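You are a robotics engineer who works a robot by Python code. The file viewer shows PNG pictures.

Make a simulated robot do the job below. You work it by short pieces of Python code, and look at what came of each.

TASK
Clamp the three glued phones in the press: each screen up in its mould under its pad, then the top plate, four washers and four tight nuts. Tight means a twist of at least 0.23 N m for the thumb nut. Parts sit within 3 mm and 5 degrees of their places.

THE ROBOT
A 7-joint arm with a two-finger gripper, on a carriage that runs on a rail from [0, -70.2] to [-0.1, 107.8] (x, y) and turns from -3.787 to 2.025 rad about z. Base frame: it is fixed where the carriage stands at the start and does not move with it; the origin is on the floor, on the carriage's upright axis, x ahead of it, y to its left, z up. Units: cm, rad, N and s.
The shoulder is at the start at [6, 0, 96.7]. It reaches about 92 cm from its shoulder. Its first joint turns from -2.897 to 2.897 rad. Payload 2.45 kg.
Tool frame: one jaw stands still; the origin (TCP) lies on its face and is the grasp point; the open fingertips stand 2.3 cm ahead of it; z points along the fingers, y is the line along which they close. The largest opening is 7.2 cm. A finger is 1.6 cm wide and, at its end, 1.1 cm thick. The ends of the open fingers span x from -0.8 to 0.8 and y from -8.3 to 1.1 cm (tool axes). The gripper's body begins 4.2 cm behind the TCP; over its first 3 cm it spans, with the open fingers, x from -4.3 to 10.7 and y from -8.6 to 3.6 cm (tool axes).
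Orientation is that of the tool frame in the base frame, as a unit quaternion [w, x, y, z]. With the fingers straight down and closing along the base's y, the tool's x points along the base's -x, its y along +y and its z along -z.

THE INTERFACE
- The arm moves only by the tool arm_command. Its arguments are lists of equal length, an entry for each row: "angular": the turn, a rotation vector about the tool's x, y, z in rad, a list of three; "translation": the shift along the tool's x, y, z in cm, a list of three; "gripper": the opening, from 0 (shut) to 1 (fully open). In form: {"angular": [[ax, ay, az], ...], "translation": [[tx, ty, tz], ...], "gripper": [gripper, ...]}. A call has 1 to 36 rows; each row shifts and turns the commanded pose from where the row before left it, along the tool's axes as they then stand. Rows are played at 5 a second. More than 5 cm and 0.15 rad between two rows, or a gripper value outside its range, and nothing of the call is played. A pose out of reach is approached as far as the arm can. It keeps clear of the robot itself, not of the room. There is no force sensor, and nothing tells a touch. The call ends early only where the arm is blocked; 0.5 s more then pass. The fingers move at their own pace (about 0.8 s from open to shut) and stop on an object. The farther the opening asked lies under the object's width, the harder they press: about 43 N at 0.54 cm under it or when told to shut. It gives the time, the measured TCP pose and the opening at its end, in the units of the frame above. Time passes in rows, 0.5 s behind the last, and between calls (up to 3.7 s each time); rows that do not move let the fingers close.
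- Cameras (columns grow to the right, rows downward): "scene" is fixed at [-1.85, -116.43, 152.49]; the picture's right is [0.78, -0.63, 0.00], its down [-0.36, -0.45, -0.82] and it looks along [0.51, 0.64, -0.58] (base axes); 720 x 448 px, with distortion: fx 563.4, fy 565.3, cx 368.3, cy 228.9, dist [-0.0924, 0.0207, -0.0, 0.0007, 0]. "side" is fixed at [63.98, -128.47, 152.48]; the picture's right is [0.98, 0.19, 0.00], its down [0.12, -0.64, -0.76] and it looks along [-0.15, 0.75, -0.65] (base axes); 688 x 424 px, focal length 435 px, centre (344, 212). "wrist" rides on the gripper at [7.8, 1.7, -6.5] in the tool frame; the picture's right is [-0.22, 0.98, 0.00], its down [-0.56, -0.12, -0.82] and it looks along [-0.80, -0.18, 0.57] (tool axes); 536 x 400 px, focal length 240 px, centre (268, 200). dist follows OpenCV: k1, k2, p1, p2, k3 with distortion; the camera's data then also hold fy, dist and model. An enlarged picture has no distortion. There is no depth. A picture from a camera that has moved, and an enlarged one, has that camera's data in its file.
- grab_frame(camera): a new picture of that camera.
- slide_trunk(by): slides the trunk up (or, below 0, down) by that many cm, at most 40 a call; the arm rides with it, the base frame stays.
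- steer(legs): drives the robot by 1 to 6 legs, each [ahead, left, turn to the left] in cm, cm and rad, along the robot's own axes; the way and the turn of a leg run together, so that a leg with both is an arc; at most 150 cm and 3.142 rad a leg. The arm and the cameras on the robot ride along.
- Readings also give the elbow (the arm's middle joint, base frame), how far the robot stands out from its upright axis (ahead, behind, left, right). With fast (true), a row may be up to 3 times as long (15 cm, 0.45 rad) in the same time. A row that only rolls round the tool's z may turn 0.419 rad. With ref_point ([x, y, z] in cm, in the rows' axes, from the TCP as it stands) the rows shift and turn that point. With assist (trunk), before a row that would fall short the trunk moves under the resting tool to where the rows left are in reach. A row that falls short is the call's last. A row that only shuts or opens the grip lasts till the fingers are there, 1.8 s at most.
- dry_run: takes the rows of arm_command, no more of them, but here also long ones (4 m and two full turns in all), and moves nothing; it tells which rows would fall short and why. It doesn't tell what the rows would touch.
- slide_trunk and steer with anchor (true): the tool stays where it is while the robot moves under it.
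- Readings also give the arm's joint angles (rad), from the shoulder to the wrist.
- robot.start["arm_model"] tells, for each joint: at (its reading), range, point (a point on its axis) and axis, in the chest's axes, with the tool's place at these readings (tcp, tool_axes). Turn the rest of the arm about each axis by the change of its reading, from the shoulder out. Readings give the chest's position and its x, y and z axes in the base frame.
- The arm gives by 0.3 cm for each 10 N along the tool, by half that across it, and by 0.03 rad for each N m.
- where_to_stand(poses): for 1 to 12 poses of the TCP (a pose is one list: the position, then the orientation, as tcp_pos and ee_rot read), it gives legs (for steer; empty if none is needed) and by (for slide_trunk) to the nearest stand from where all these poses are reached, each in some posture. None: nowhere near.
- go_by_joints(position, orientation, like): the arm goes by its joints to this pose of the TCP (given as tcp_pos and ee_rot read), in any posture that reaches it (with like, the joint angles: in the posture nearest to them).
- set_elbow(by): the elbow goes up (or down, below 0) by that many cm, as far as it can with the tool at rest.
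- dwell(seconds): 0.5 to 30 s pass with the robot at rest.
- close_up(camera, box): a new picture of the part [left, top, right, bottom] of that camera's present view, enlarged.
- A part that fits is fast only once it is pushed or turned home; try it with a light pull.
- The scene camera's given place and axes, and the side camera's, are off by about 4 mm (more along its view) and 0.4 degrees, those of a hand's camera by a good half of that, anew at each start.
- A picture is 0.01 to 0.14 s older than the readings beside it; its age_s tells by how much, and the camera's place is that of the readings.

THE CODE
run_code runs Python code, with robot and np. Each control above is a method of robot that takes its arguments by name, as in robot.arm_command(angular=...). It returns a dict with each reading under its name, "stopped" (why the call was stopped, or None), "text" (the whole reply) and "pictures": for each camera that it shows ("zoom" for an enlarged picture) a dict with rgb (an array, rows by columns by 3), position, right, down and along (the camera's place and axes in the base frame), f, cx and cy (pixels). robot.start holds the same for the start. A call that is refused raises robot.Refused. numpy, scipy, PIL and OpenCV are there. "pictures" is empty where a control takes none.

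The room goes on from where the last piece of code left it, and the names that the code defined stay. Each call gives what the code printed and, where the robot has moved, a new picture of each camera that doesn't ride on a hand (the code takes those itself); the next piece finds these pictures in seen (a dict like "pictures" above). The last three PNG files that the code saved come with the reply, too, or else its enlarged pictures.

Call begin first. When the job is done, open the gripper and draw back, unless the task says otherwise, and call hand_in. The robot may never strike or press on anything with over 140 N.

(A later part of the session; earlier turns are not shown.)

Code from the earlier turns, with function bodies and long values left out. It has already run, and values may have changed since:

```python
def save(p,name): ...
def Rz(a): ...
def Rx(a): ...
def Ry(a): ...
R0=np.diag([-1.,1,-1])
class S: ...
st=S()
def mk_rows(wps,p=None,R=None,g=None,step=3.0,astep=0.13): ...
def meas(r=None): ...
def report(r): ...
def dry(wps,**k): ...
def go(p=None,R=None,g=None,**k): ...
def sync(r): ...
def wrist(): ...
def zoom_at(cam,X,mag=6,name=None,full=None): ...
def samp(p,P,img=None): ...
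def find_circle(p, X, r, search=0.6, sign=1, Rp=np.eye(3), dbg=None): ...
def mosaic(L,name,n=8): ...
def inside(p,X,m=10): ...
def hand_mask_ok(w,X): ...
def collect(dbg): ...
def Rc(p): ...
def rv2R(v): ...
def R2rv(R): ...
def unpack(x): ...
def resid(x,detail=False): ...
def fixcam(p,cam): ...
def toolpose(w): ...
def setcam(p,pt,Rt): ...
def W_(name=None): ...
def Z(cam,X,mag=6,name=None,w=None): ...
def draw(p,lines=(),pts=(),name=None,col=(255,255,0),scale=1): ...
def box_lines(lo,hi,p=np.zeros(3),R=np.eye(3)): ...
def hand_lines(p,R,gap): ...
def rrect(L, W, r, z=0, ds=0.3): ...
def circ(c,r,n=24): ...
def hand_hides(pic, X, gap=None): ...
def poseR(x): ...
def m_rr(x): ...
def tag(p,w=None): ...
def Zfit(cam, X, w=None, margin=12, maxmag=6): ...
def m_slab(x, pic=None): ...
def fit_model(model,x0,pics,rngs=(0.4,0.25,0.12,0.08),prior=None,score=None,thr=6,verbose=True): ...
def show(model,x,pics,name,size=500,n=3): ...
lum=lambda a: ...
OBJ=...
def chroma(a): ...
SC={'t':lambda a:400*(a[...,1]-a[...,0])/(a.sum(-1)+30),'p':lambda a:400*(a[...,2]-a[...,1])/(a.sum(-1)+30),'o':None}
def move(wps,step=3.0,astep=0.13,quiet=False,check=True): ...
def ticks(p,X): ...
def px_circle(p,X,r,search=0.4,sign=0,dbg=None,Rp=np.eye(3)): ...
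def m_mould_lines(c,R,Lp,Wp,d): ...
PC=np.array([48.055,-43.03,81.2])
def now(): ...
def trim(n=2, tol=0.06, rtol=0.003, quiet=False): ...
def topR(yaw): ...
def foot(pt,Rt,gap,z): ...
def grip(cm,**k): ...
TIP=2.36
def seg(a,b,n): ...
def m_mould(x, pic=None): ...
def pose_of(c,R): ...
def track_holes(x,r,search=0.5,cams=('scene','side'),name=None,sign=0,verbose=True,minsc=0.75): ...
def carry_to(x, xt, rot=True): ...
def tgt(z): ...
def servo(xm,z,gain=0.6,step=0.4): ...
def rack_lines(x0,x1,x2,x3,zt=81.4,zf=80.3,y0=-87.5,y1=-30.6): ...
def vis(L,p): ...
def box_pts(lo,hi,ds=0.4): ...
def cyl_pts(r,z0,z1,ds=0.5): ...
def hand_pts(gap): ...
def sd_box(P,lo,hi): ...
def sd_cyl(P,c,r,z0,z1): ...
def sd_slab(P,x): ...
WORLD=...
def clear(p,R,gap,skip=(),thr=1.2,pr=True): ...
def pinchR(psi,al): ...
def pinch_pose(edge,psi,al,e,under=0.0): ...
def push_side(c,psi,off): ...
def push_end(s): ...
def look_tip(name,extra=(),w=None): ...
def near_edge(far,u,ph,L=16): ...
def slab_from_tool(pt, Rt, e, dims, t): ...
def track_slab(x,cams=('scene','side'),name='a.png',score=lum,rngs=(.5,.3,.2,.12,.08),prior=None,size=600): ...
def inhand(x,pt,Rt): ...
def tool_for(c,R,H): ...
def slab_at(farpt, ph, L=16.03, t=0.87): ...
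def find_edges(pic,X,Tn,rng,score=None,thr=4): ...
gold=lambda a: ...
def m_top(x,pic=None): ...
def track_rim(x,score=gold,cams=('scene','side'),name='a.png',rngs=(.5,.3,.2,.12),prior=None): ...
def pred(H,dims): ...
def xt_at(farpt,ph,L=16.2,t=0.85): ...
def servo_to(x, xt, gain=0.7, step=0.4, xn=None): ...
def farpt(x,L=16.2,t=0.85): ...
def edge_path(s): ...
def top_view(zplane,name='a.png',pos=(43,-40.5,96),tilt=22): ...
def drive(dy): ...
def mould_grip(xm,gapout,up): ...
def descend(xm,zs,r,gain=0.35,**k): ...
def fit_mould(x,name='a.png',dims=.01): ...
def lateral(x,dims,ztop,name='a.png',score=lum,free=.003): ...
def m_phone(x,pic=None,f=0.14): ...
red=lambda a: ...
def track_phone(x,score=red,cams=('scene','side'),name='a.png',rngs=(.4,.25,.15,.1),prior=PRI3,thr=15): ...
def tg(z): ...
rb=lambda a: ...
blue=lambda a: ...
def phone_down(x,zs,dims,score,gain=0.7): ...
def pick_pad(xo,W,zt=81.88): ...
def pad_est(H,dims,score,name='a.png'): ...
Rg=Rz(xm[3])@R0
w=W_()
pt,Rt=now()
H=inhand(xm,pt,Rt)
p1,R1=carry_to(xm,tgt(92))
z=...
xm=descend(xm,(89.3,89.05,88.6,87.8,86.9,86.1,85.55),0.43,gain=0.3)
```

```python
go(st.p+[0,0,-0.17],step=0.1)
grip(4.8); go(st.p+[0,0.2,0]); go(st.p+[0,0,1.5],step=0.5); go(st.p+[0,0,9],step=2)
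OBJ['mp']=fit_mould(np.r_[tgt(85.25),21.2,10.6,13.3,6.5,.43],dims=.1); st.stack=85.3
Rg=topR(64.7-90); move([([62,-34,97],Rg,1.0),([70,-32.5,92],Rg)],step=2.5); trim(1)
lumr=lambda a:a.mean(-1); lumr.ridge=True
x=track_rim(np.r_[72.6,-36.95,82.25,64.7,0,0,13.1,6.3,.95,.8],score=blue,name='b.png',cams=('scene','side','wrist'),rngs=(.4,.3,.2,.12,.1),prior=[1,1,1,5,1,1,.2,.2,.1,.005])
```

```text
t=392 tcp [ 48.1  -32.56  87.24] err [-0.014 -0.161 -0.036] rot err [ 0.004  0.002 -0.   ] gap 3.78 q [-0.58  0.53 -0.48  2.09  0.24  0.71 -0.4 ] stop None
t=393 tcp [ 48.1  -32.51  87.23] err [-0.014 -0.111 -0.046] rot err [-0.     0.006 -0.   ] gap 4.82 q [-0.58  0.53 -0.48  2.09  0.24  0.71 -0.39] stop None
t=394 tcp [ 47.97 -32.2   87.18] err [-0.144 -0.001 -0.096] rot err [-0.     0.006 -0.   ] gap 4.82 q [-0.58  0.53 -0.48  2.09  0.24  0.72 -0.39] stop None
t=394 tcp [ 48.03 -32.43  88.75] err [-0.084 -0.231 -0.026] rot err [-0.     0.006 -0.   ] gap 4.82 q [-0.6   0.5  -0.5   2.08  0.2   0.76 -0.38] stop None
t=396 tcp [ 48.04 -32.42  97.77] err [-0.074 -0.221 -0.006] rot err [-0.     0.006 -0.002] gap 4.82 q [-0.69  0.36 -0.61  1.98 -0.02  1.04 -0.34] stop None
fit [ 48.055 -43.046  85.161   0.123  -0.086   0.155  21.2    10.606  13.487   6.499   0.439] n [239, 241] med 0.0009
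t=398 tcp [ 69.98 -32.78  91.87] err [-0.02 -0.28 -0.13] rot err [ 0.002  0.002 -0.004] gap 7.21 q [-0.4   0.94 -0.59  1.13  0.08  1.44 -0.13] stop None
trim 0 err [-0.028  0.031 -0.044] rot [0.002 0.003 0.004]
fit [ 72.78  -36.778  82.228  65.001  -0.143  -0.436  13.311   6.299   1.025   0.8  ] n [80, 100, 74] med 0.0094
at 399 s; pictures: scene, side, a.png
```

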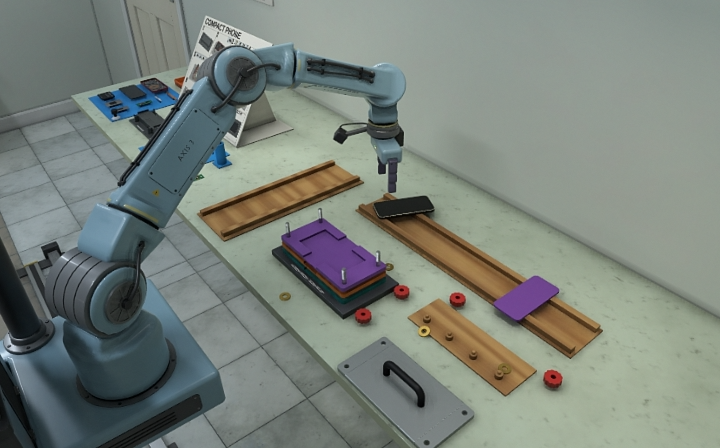

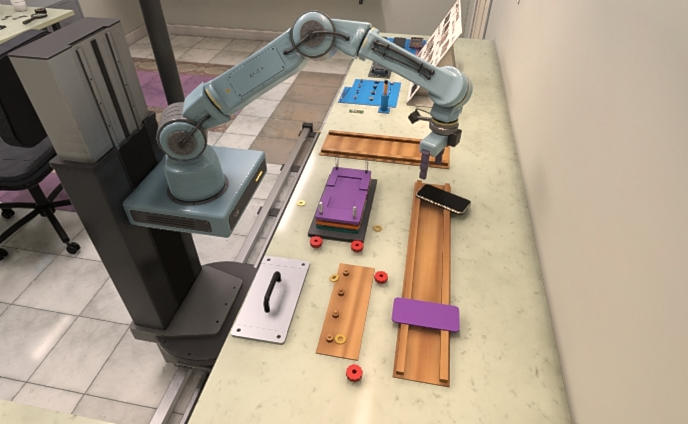

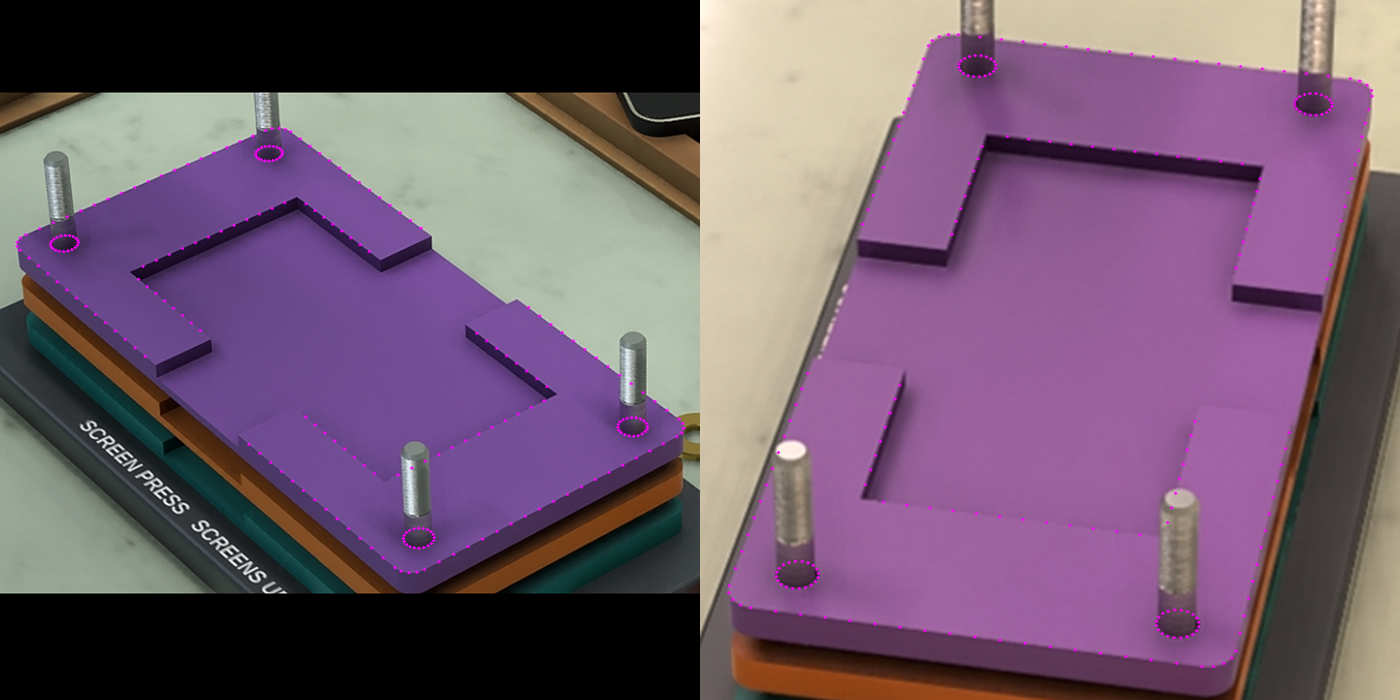

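```python
DS=[13.31,6.3,1.0,.8]; xs=x.copy(); xs[4:6]=0
Rg=topR(xs[3]-90); pg=xs[:3]+Rg[:,1]*(3.2+0.35)-Rg[:,0]*0.75; pg[2]=81.62+TIP
go(pg+[0,0,2.5],Rg,step=1.5); trim(1); go(pg+[0,0,1.0],step=0.4); e=now()[0]-st.p; print(e)
go(pg-e*0.7,step=0.2); print(now()[0]-pg)
w=W_(); save(Zfit('wrist',np.array([w['pt']+w['Rt']@[0,1.5,2.5],w['pt']+w['Rt']@[0,-8.5,2.5]]),w),'b.png')
go(st.p-st.R[:,1]*0.28); grip(5.95)
pt,Rt=now(); xs[:3]+=Rt[:,1]*((pt-xs[:3])@Rt[:,1]-3.15); H=inhand(xs,pt,Rt); print(H[0])
go(st.p+[0,0,2],step=0.5)
Z('scene',xs[:3]+[0,0,2],5,name='a.png')
```

```text
t=401 tcp [ 74.83 -33.85  86.47] err [-0.13   0.027 -0.01 ] rot err [ 0.003  0.003 -0.001] gap 7.21 q [-0.3   1.13 -0.55  0.86  0.08  1.51 -0.13] stop None
trim 0 err [ 0.039 -0.036 -0.015] rot [-0.003 -0.004 -0.002]
t=402 tcp [ 75.06 -33.82  84.91] err [ 0.1    0.057 -0.07 ] rot err [-0.004 -0.001  0.001] gap 7.21 q [-0.3   1.14 -0.55  0.86  0.1   1.47 -0.12] stop None
[ 0.096  0.095 -0.032]
t=404 tcp [ 74.98 -33.93  84.05] err [0.087 0.014 0.048] rot err [-0.004 -0.001  0.001] gap 7.21 q [-0.3   1.15 -0.54  0.88  0.11  1.44 -0.11] stop None
[ 0.03  -0.047  0.058]
t=404 tcp [ 74.96 -34.14  83.89] err [ 0.186  0.058 -0.112] rot err [-0.004 -0.001  0.001] gap 7.21 q [-0.3   1.15 -0.54  0.88  0.11  1.44 -0.12] stop None
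t=405 tcp [ 75.01 -34.18  83.86] err [ 0.236  0.018 -0.142] rot err [-0.005 -0.003  0.007] gap 6.3 q [-0.3   1.15 -0.54  0.88  0.11  1.44 -0.12] stop None
[ 0.918 -3.15   1.627]
t=407 tcp [ 74.89 -34.13  86.06] err [0.116 0.068 0.058] rot err [-0.005 -0.003  0.007] gap 6.3 q [-0.3   1.13 -0.54  0.87  0.08  1.48 -0.13] stop None
at 407 s; pictures: scene, side, b.png, a.png
```

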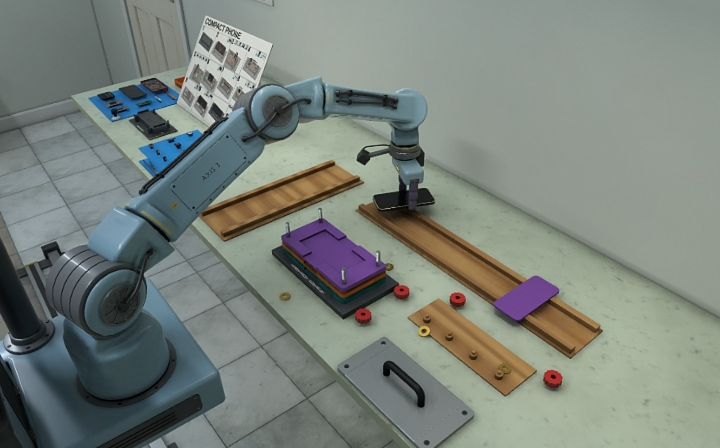

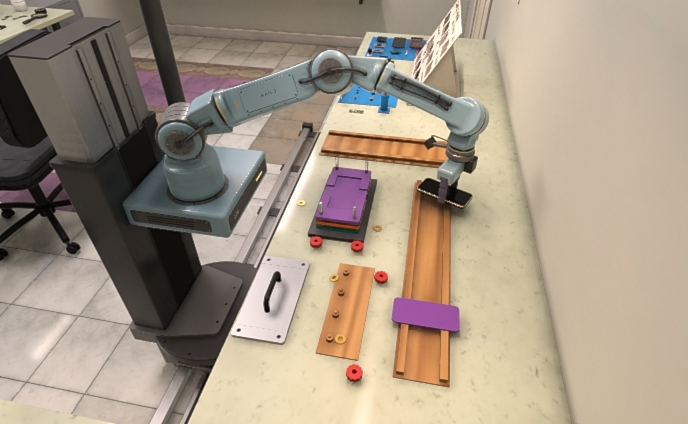

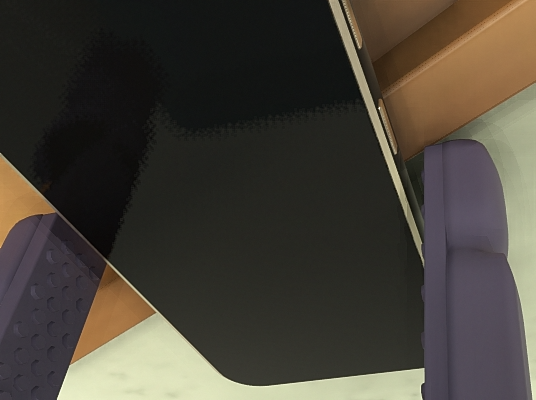

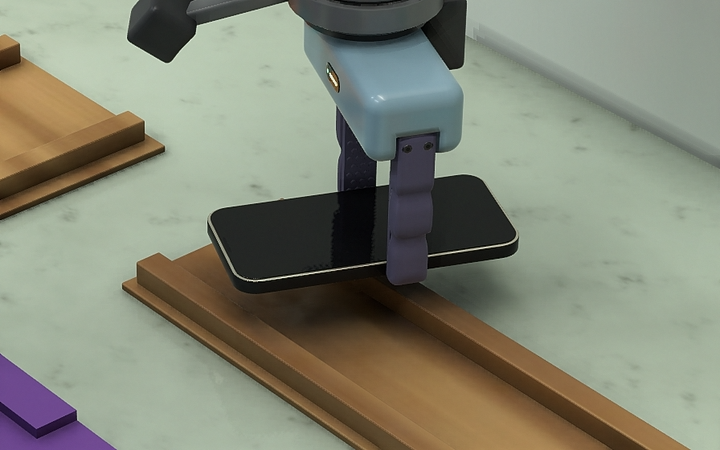

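```python
MC=np.array([48.055,-43.035])
green=lambda a:a[...,1]*1.0; green.ridge=True
p1,R1=carry_to(pred(H,DS),tg(92))
move([(st.p+[-2,0,8],None),(p1+[0,0,1],R1),(p1,R1)],step=2.5,astep=0.1)
p1,R1=carry_to(pred(H,DS),tg(87.2)); go(p1,R1,step=1)
x=track_rim(pred(H,DS),score=green,rngs=(.4,.3,.2,.12,.1),prior=[1,1,1,5,1,1,.05,.05,.05,.005]); DS=list(x[6:])
x=phone_down(x,(86.6,86.3,86.1),DS,green)
```

```text
t=410 tcp [ 51.25 -43.99  93.66] err [ 0.201 -0.178  0.022] rot err [-0.009 -0.002 -0.   ] gap 6.3 q [-0.69  0.64 -1.05  1.96  0.39  1.11  0.56] stop None
t=412 tcp [ 51.17 -43.92  88.78] err [ 0.091 -0.112 -0.054] rot err [-0.003 -0.005 -0.003] gap 6.3 q [-0.62  0.71 -0.97  2.    0.52  1.    0.51] stop None
fit [ 48.048 -42.995  87.036  -0.057   0.209  -0.277  13.318   6.289   1.022   0.8  ] n [72, 62] med 0.0024
t=413 tcp [ 51.22 -43.92  88.47] err [ 0.133 -0.088  0.075] rot err [-0.006 -0.005 -0.002] gap 6.3 q [-0.62  0.72 -0.96  2.    0.53  1.    0.51] stop None
fit [ 48.063 -42.994  86.589   0.016   0.188  -0.274  13.318   6.289   1.022   0.8  ] n [75, 61] med 0.0032
t=413 tcp [ 51.27 -43.92  88.08] err [ 0.186 -0.06  -0.023] rot err [-0.011  0.002  0.007] gap 6.3 q [-0.62  0.72 -0.96  2.    0.53  0.99  0.5 ] stop None
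fit [ 48.047 -43.021  86.312   0.539  -0.209   0.032  13.318   6.289   1.022   0.8  ] n [77, 60] med 0.0017
t=414 tcp [ 51.14 -43.9   87.84] err [ 0.055 -0.014 -0.051] rot err [-0.005  0.004  0.004] gap 6.3 q [-0.61  0.73 -0.95  2.    0.53  1.    0.51] stop None
fit [ 48.055 -42.965  86.094   0.045   0.067   0.344  13.318   6.289   1.022   0.8  ] n [74, 61] med 0.0022
at 414 s; pictures: scene, side, a.png
```

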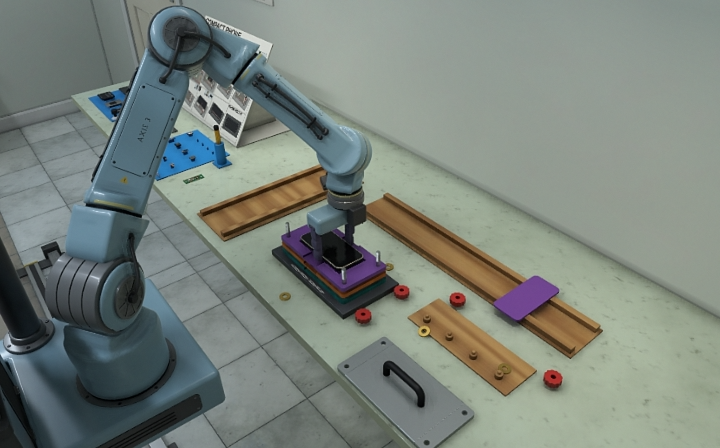

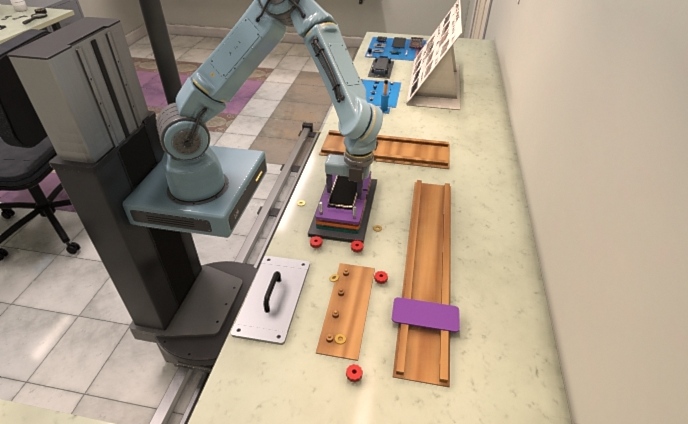

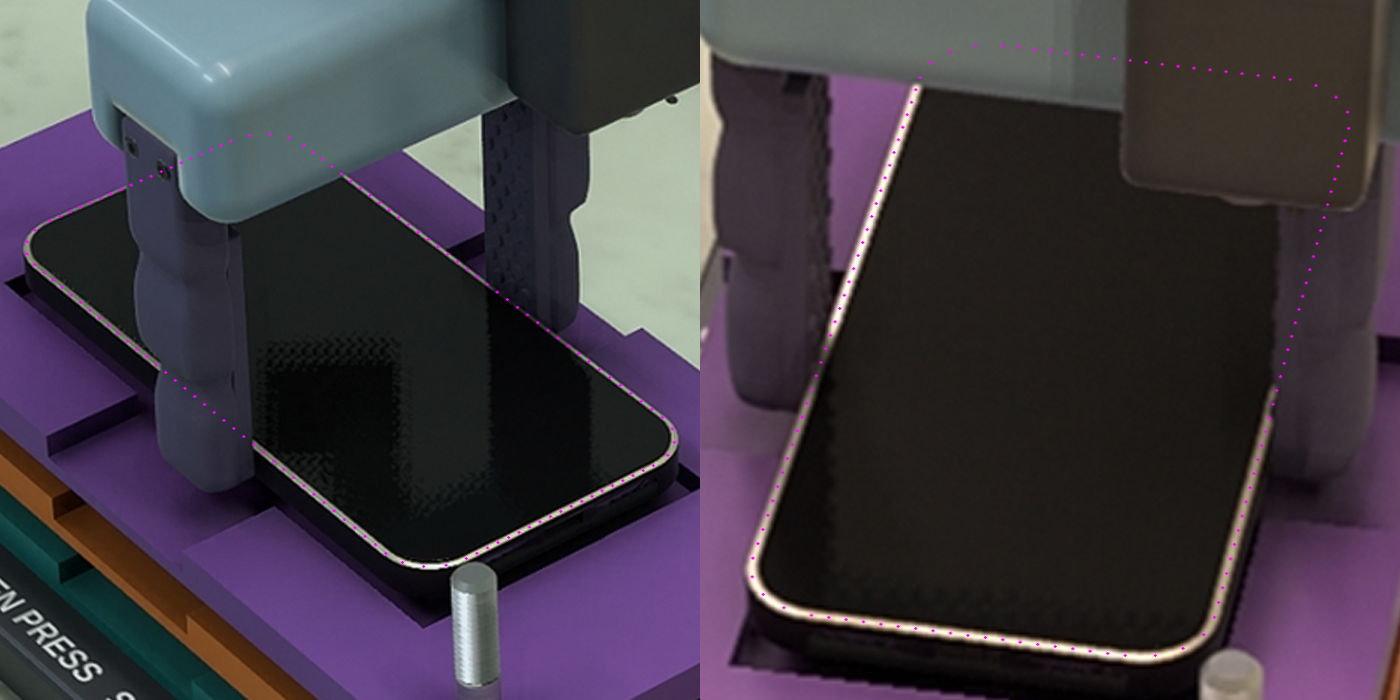

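```python
x=phone_down(x,(85.8,85.55,85.42),DS,green,gain=0.5)
```

```text
t=415 tcp [ 51.11 -43.98  87.47] err [ 0.028 -0.059 -0.132] rot err [-0.004  0.006  0.005] gap 6.3 q [-0.61  0.73 -0.95  2.    0.54  0.99  0.5 ] stop None
fit [ 48.03  -42.998  85.827   0.003   0.095   0.325  13.318   6.288   1.022   0.8  ] n [72, 62] med 0.0019
t=416 tcp [ 51.11 -44.08  87.32] err [ 0.019 -0.141 -0.011] rot err [-0.01  -0.001  0.003] gap 6.3 q [-0.61  0.74 -0.94  2.01  0.56  0.97  0.5 ] stop None
fit [ 48.001 -43.097  85.517   0.022  -0.265  -0.225  13.318   6.288   1.022   0.8  ] n [73, 60] med 0.0024
t=416 tcp [ 51.21 -44.11  87.11] err [ 0.09  -0.199 -0.119] rot err [-0.007  0.005  0.002] gap 6.3 q [-0.6   0.74 -0.94  2.01  0.55  0.98  0.5 ] stop None
fit [ 48.038 -43.103  85.457  -0.034   0.071   0.168  13.318   6.288   1.022   0.8  ] n [72, 59] med 0.0023
at 416 s; pictures: scene, side, a.png
```

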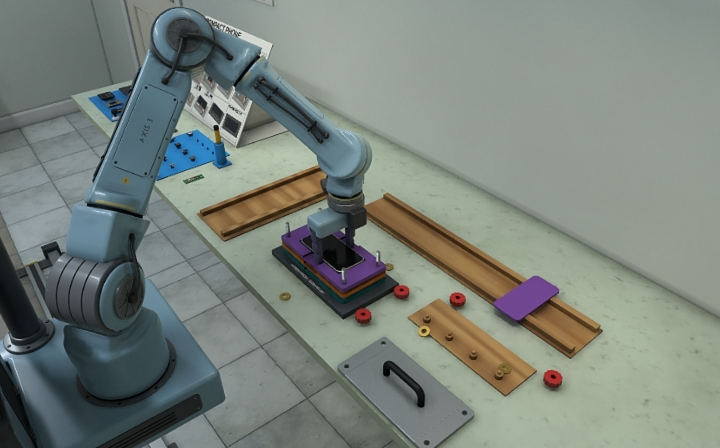

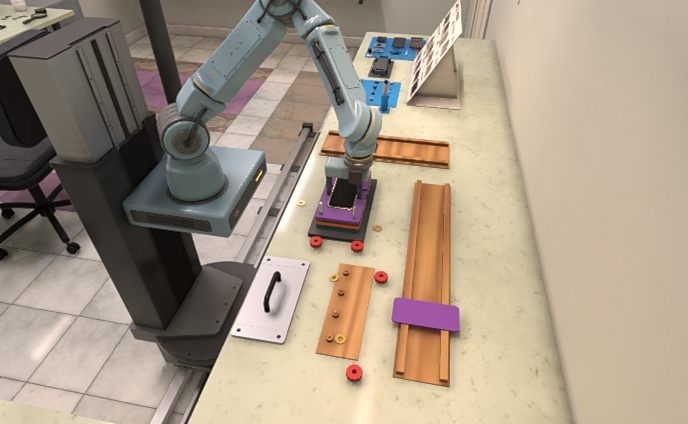

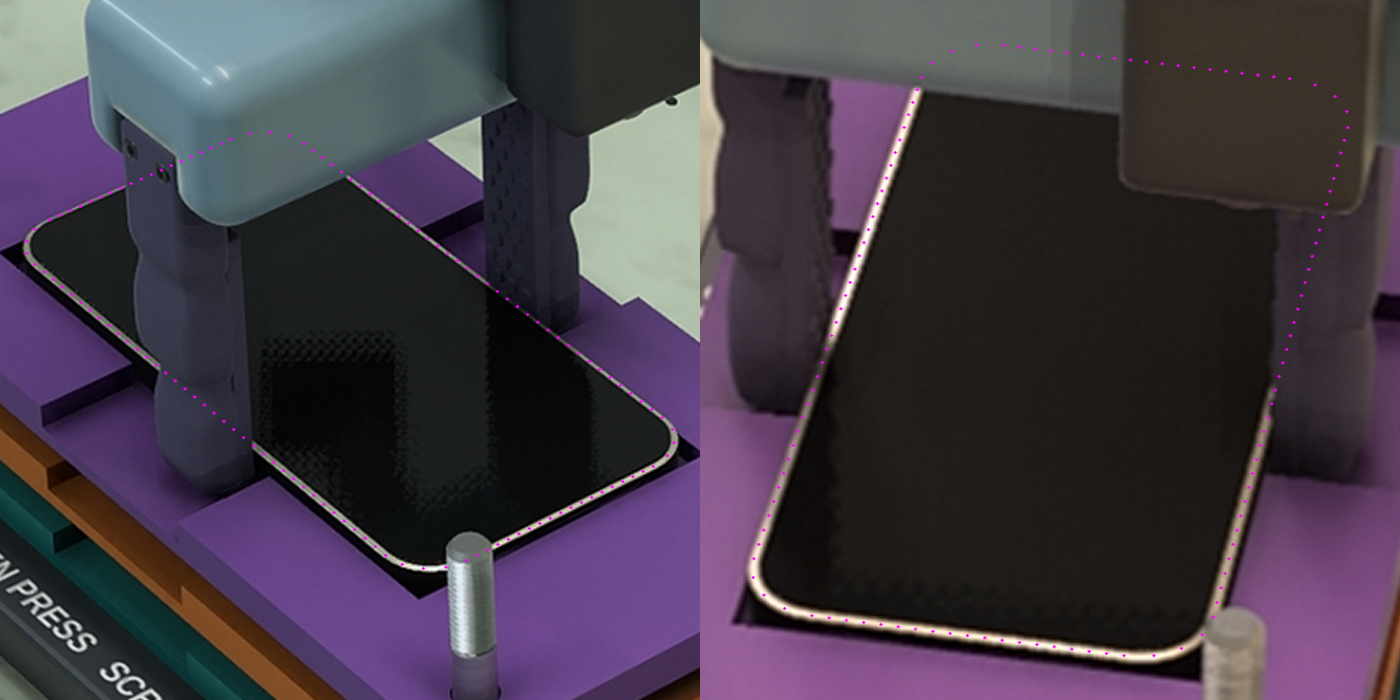

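```python
grip(7.2); go(st.p+[0.3,0.1,0]); go(st.p+[0,0,1],step=0.3); go(st.p+[0,0,10],step=2)
go([56,-40,98],topR(-45),step=2.5)
x=track_rim(x,score=green,rngs=(.25,.15,.1),prior=[1,1,1,5,1,1,.003,.003,.003,.003]); OBJ['small']=x; st.stack=85.5
drive(-14)
move([([69,-70.5,90],topR(0))],step=2.5); trim(1)
DU=[13.0,6.0,.95,.4]
xo=track_slab(np.r_[70.08,-74.06,81.85,90,0,0,DU],cams=('scene','side','wrist'),score=SC['p'],name='b.png',prior=[1,1,.1,5,.3,.3,.2,.2,.05,.01],rngs=(.4,.25,.15,.08))
```

```text
t=417 tcp [ 51.21 -44.11  87.11] err [ 0.09  -0.199 -0.119] rot err [-0.005  0.003  0.002] gap 7.22 q [-0.6   0.74 -0.94  2.01  0.55  0.98  0.5 ] stop None
t=417 tcp [ 51.4  -43.94  87.18] err [-0.02  -0.129 -0.049] rot err [-0.004  0.005  0.002] gap 7.22 q [-0.6   0.74 -0.94  2.    0.55  0.98  0.5 ] stop None
t=418 tcp [ 51.49 -43.89  88.15] err [ 0.07  -0.079 -0.079] rot err [-0.005  0.003  0.002] gap 7.22 q [-0.61  0.73 -0.95  1.99  0.52  1.    0.52] stop None
t=420 tcp [ 51.4  -43.89  98.27] err [-0.02  -0.079  0.041] rot err [-0.008  0.003 -0.001] gap 7.22 q [-0.71  0.58 -1.09  1.88  0.24  1.25  0.6 ] stop None
t=422 tcp [ 56.12 -40.03  98.03] err [ 0.12 -0.03  0.03] rot err [-0.006  0.     0.001] gap 7.22 q [-0.57  0.57 -0.8   1.72  0.12  1.23  0.06] stop None
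fit [ 48.007 -43.09   85.357   0.034  -0.058  -0.034  13.318   6.287   1.022   0.8  ] n [122, 122] med 0.0086
[-0.06, -55.01, 0.002] None [ 56.097 -53.808  97.969]
t=426 tcp [ 69.07 -70.36  90.12] err [0.07 0.14 0.12] rot err [ 0.     0.002 -0.004] gap 7.22 q [ 0.03  0.93 -0.44  1.12 -0.01  1.37 -0.85] stop None
trim 0 err [-0.035 -0.004 -0.067] rot [0.001 0.002 0.003]
fit [ 70.09  -74.076  81.855  89.995   0.02   -0.056  12.991   6.029   0.954   0.399] n [110, 115, 85] med 0.0076
at 427 s; pictures: scene, side, a.png, b.png
```

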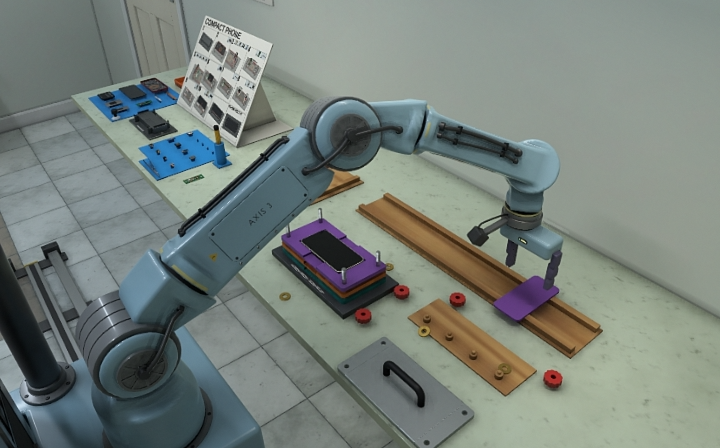

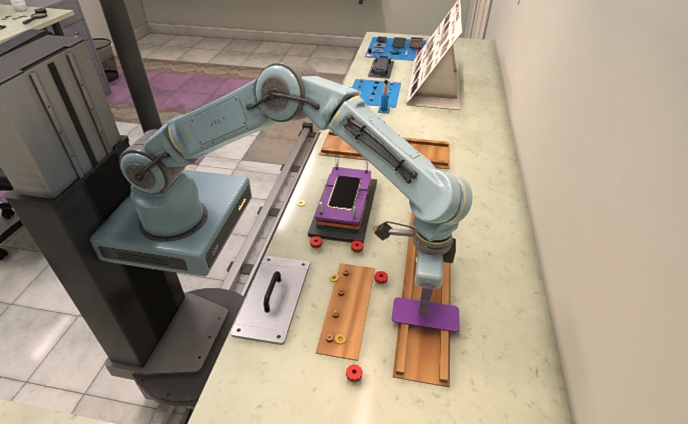

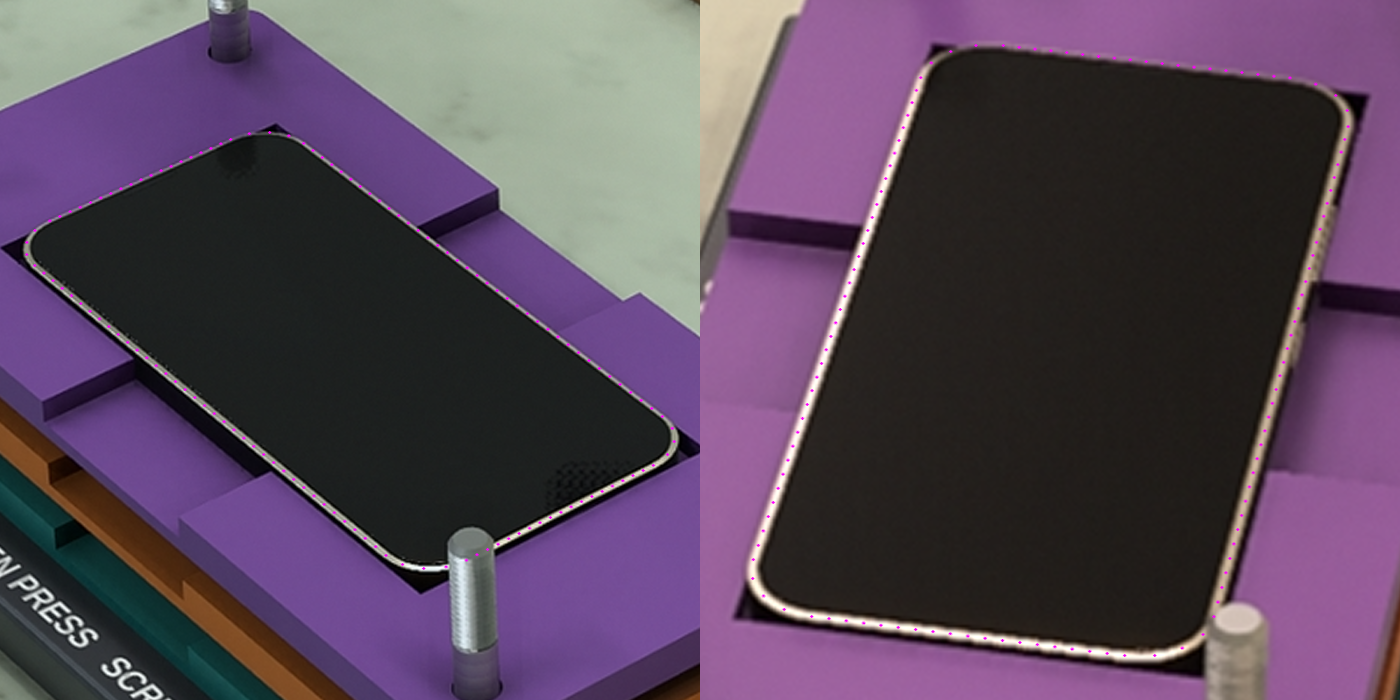

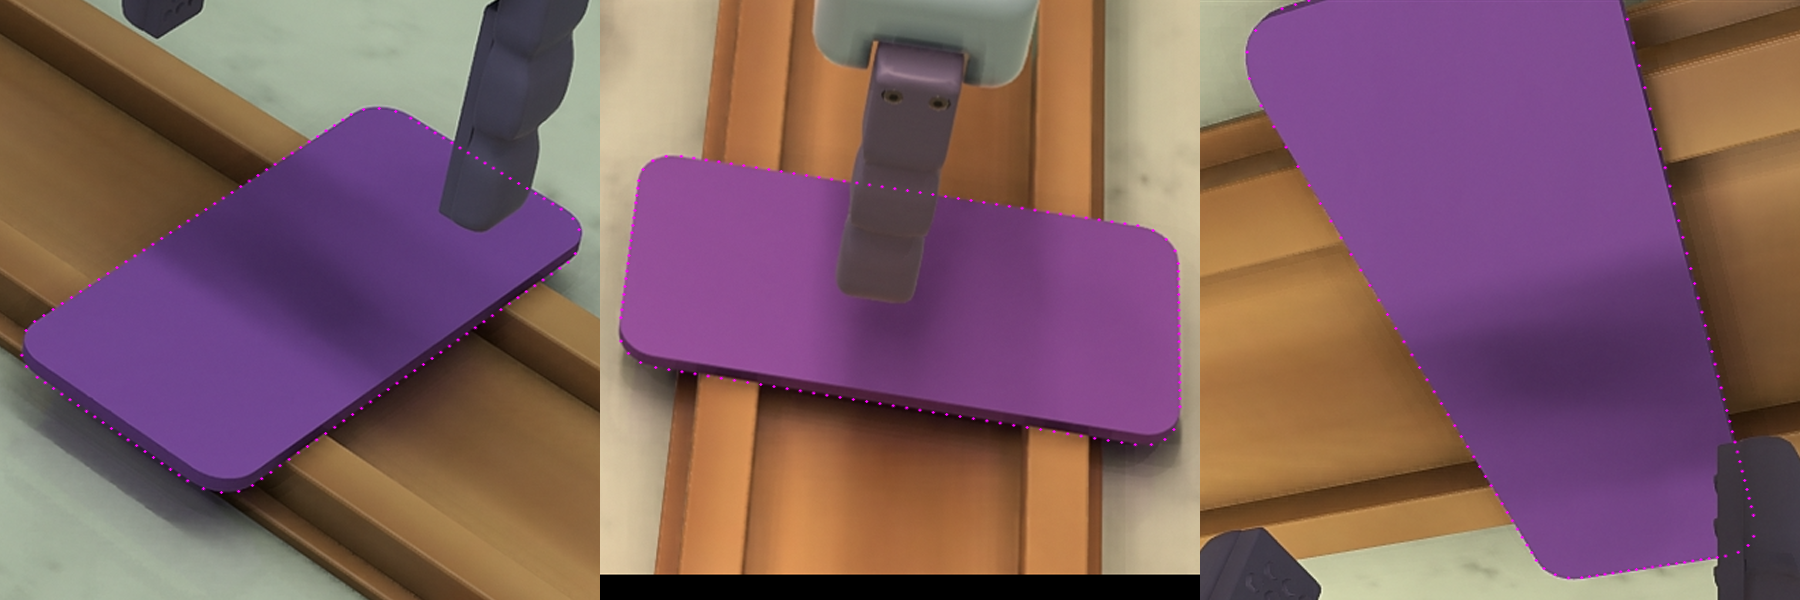

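```python
pg=pick_pad(xo,6.3,zt=81.9)
go(st.p-st.R[:,1]*0.27); grip(5.65)
pt,Rt=now(); xo2=xo.copy(); xo2[:3]+=Rt[:,1]*((pt-xo[:3])@Rt[:,1]-2.9); H=inhand(xo2,pt,Rt)
go(st.p+[0,0,2],step=0.5)
move([(st.p+[-2,0,8],None),([64,-55,94],topR(-60)),([62.5,-43,92],topR(-90))],step=2.5,astep=0.1)
x0=pred(H,DU); xo=track_slab(x0,score=SC['p'],rngs=(.4,.25,.15,.08),prior=[1,1,1,5,.5,.5,.005,.005,.005,.005]); print(x0); pt,Rt=now(); H=inhand(xo,pt,Rt); print(H[0])
```

```text
t=428 tcp [ 70.   -70.71  85.8 ] err [-0.09  -0.004 -0.06 ] rot err [0.    0.002 0.004] gap 7.22 q [ 0.05  1.01 -0.41  1.1   0.02  1.31 -0.83] stop None
trim 0 err [0.031 0.056 0.004] rot [0.001 0.002 0.005]
t=430 tcp [ 70.13 -70.9   84.46] err [ 0.04  -0.194 -0.1  ] rot err [0.    0.002 0.004] gap 7.22 q [ 0.04  1.03 -0.44  1.1   0.06  1.28 -0.85] stop None
[ 0.01  -0.146 -0.116]
t=431 tcp [ 70.07 -70.67  83.68] err [-0.013 -0.066 -0.261] rot err [0.    0.002 0.004] gap 7.22 q [ 0.04  1.04 -0.43  1.11  0.07  1.27 -0.84] stop None
[-0.026  0.032 -0.113]
t=431 tcp [ 70.01 -70.98  83.78] err [-0.073 -0.106 -0.161] rot err [0.    0.002 0.004] gap 7.22 q [ 0.05  1.04 -0.43  1.1   0.07  1.27 -0.84] stop None
t=432 tcp [ 69.99 -70.96  83.76] err [-0.093 -0.086 -0.181] rot err [-0.004 -0.006  0.004] gap 5.92 q [ 0.04  1.04 -0.43  1.11  0.08  1.25 -0.84] stop None
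t=433 tcp [ 69.95 -70.98  85.87] err [-0.133 -0.106 -0.071] rot err [-0.002 -0.006  0.004] gap 5.93 q [ 0.04  1.01 -0.44  1.1   0.05  1.3  -0.85] stop None
t=438 tcp [ 62.51 -43.29  92.05] err [ 0.01 -0.29  0.05] rot err [-0.001 -0.004  0.006] gap 5.93 q [-0.74  0.89 -0.95  1.49  0.38  1.36  0.83] stop None
fit [ 59.596 -43.077  90.037  -0.182  -0.208  -0.258  13.      5.997   0.95    0.398] n [84, 68] med 0.0086
[ 59.603 -43.263  90.078   0.07    0.202  -0.619  13.      6.      0.95    0.4  ]
[ 0.151 -2.906  1.985]
at 438 s; pictures: scene, side, a.png
```

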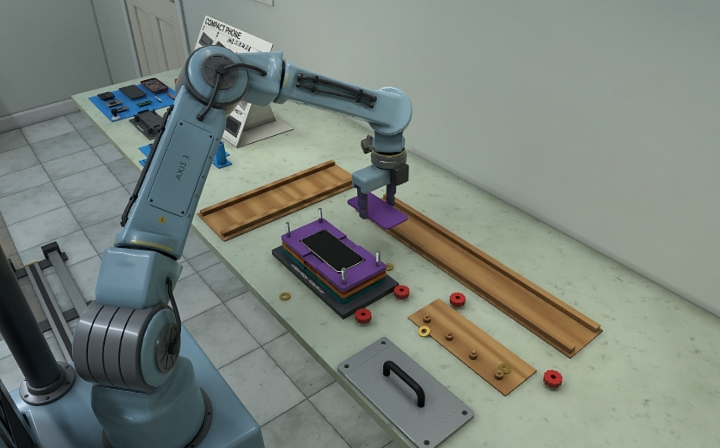

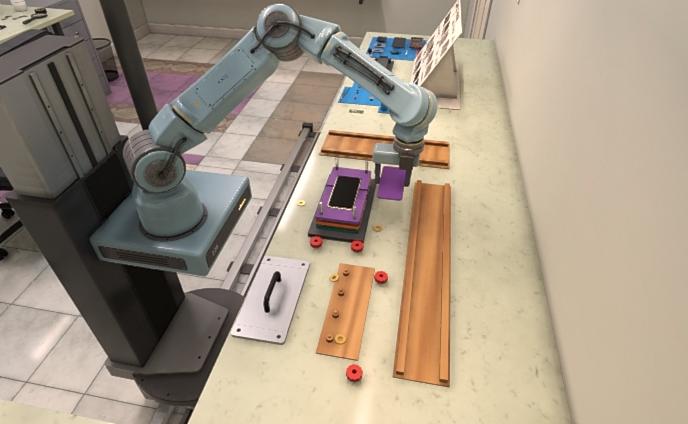

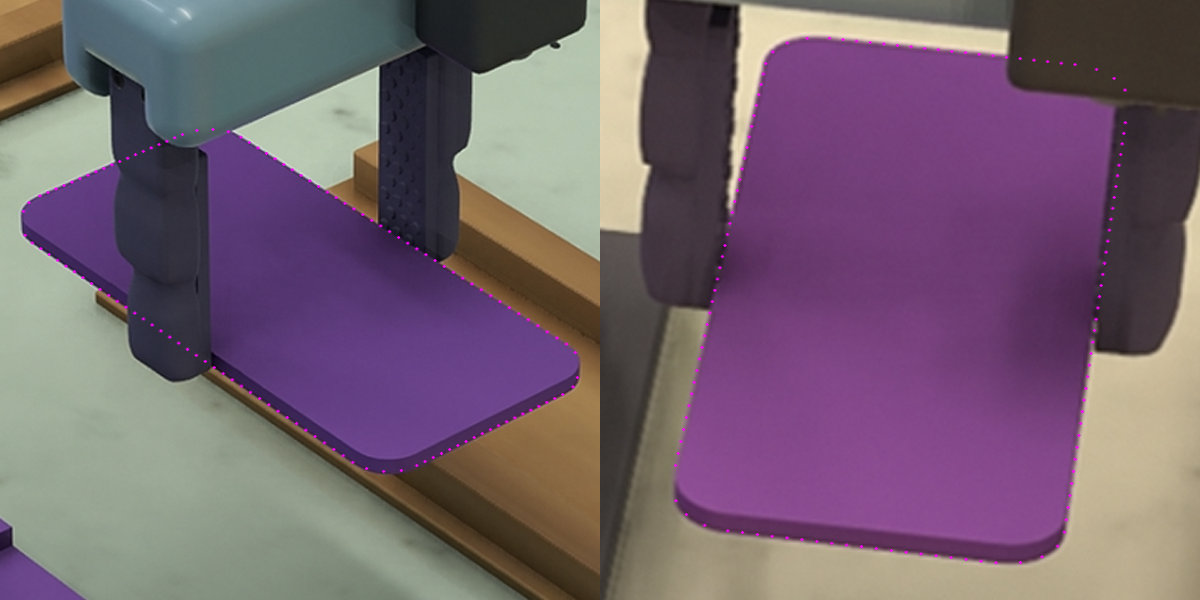

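```python
MC=np.array([48.04,-43.05]); bl=lambda a:a[...,2]*1.0
xe=xo.copy(); xe[4:6]*=0.5
p1,R1=carry_to(xe,tg(91.5)); move([(st.p+[0,0,2],None),(p1+[0,0,0.8],R1),(p1,R1)],step=2)
for z in(87.6,86.55,86.15):
    x=pred(H,DU) if z>87 else x; t0=tg(x[2]); xe=t0+(x[:6]-t0)*np.array([.7,.7,1,.5,.3,.3]); go(*carry_to(xe,tg(z)),step=1 if z>87 else 0.3); x=pad_est(H,DU,bl)
```

```text
t=440 tcp [ 50.85 -43.17  93.36] err [-0.098 -0.202 -0.097] rot err [ 0.001 -0.002  0.002] gap 5.93 q [-0.99  0.68 -1.06  1.92  0.41  1.15  0.84] stop None
t=441 tcp [ 50.86 -43.09  89.55] err [-0.133 -0.116 -0.111] rot err [ 0.001 -0.002  0.001] gap 5.93 q [-0.95  0.73 -1.    1.96  0.51  1.07  0.8 ] stop None
fit [ 48.02  -43.016  87.579  -0.017   0.088   0.008  13.      6.001   0.95    0.4  ] n [66, 60] med 0.0152
pred [ 47.996 -42.962  87.583  -0.11    0.083   0.014]
t=442 tcp [ 50.84 -43.1   88.49] err [-0.167 -0.104 -0.142] rot err [ 0.002 -0.002  0.001] gap 5.93 q [-0.94  0.75 -0.98  1.96  0.54  1.04  0.8 ] stop None
fit [ 48.037 -42.993  86.539  -0.079   0.129   0.041  13.      6.      0.95    0.4  ] n [59, 54] med 0.0099
pred [ 47.961 -42.943  86.518  -0.126   0.127   0.043]
t=443 tcp [ 50.93 -43.12  88.1 ] err [-0.079 -0.087 -0.144] rot err [ 0.002 -0.002  0.   ] gap 5.93 q [-0.94  0.76 -0.98  1.96  0.55  1.03  0.79] stop None
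fit [ 48.079 -43.035  86.115  -0.119   0.11    0.007  13.001   6.001   0.95    0.4  ] n [66, 55] med 0.0103
pred [ 48.069 -42.917  86.148  -0.137   0.098   0.012]
at 443 s; pictures: scene, side, a.png
```

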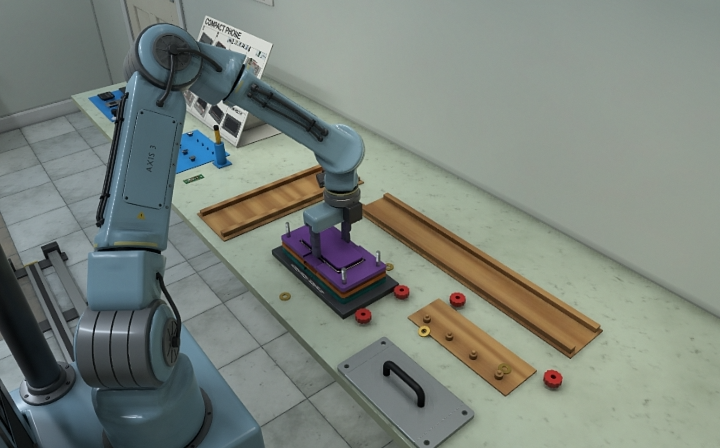

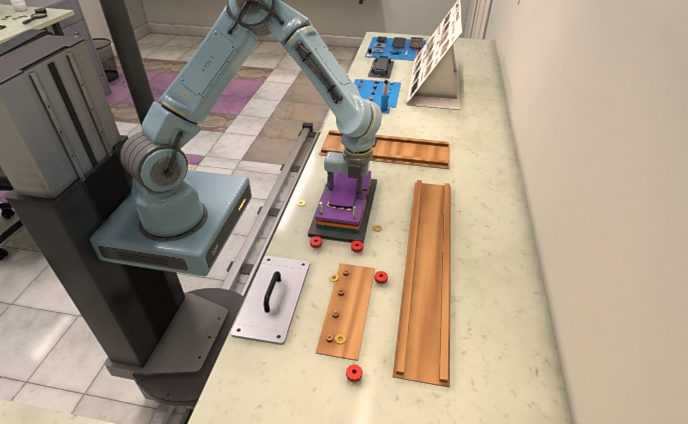

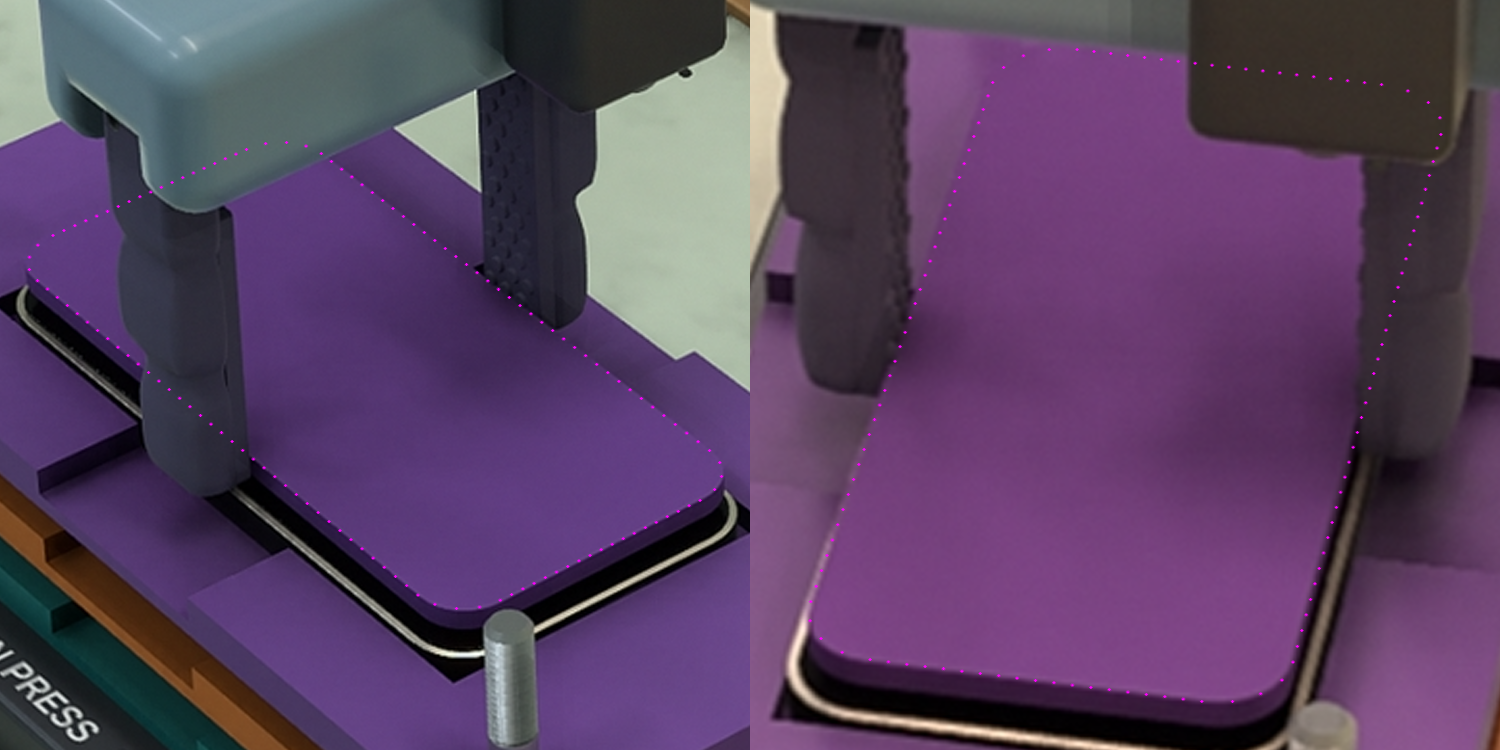

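```python
go(st.p+[-0.02,-0.02,-0.24],step=0.1); x=pad_est(H,DU,bl,name=None)
grip(7.2); go(st.p+[0.3,0,0.05]); go(st.p+[0,0,1],step=0.3); go(st.p+[0,0,10],step=2)
go([49,-41,99],topR(-30),step=2.5)
z=top_view(85.8,pos=(49.5,-40.5,100),tilt=22)
x[2]=85.8; x[4:6]=0; w=W_(); pics=[Zfit(c,m_slab(x)[0],w,margin=6) for c in('scene','side')]
x=fit_model(m_top,x,pics,rngs=(.2,.15,.1,.07),prior=[.3,.3,.05,2,.1,.1,.003,.003,.003,.003],score=bl,thr=8); show(m_top,x,pics,'b.png',size=750); OBJ['pad_p']=x; st.stack=85.85
xt_=track_holes([38.85,-74.5,80.72,0.6,0,0],0.43,name='c.png')
```

```text
t=444 tcp [ 50.89 -43.19  87.86] err [-0.099 -0.137 -0.144] rot err [ 0.002 -0.002  0.   ] gap 5.93 q [-0.93  0.76 -0.97  1.97  0.56  1.03  0.79] stop None
fit [ 48.028 -43.105  85.898  -0.119   0.172   0.037  13.      6.001   0.95    0.4  ] n [70, 55] med 0.0103
pred [ 48.014 -43.037  85.898  -0.144   0.167   0.044]
t=445 tcp [ 50.9  -43.19  87.86] err [-0.089 -0.137 -0.144] rot err [ 0.002 -0.002  0.   ] gap 7.2 q [-0.93  0.76 -0.97  1.97  0.56  1.03  0.79] stop None
t=445 tcp [ 51.22 -43.27  88.02] err [-0.069 -0.217 -0.034] rot err [ 0.002 -0.002  0.   ] gap 7.2 q [-0.93  0.76 -0.97  1.96  0.55  1.04  0.79] stop None
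t=447 tcp [ 51.29 -43.06  89.13] err [ 0.001 -0.007  0.076] rot err [ 0.002 -0.002  0.   ] gap 7.2 q [-0.95  0.76 -1.    1.95  0.53  1.07  0.78] stop None
t=448 tcp [ 51.15 -43.22  99.01] err [-0.139 -0.167 -0.044] rot err [ 0.002 -0.002  0.   ] gap 7.2 q [-1.03  0.61 -1.12  1.84  0.26  1.3   0.87] stop None
t=450 tcp [ 48.88 -41.2   98.9 ] err [-0.12 -0.2  -0.1 ] rot err [-0.003 -0.003  0.002] gap 7.2 q [-0.94  0.44 -0.83  1.9   0.08  1.14  0.14] stop None
t=452 tcp [ 49.48 -40.66  99.85] err [-0.02 -0.16 -0.15] rot err [ 0.003 -0.004  0.004] gap 7.2 q [-0.65  0.55 -0.55  1.64 -0.2   1.72 -0.53] stop None
fit [ 47.937 -43.096  85.788   0.487  -0.037   0.034  13.      6.002   0.95    0.4  ] n [75, 74] med 0.0008
holes [ 38.873 -74.519  80.714   0.65    0.069  -0.015] n [(0, 'sc'), (0, 'si'), (1, 'sc'), (1, 'si'), (2, 'sc'), (2, 'si'), (3, 'sc'), (3, 'si')] max res 0.012
at 452 s; pictures: scene, side, a.png, b.png, c.png
```

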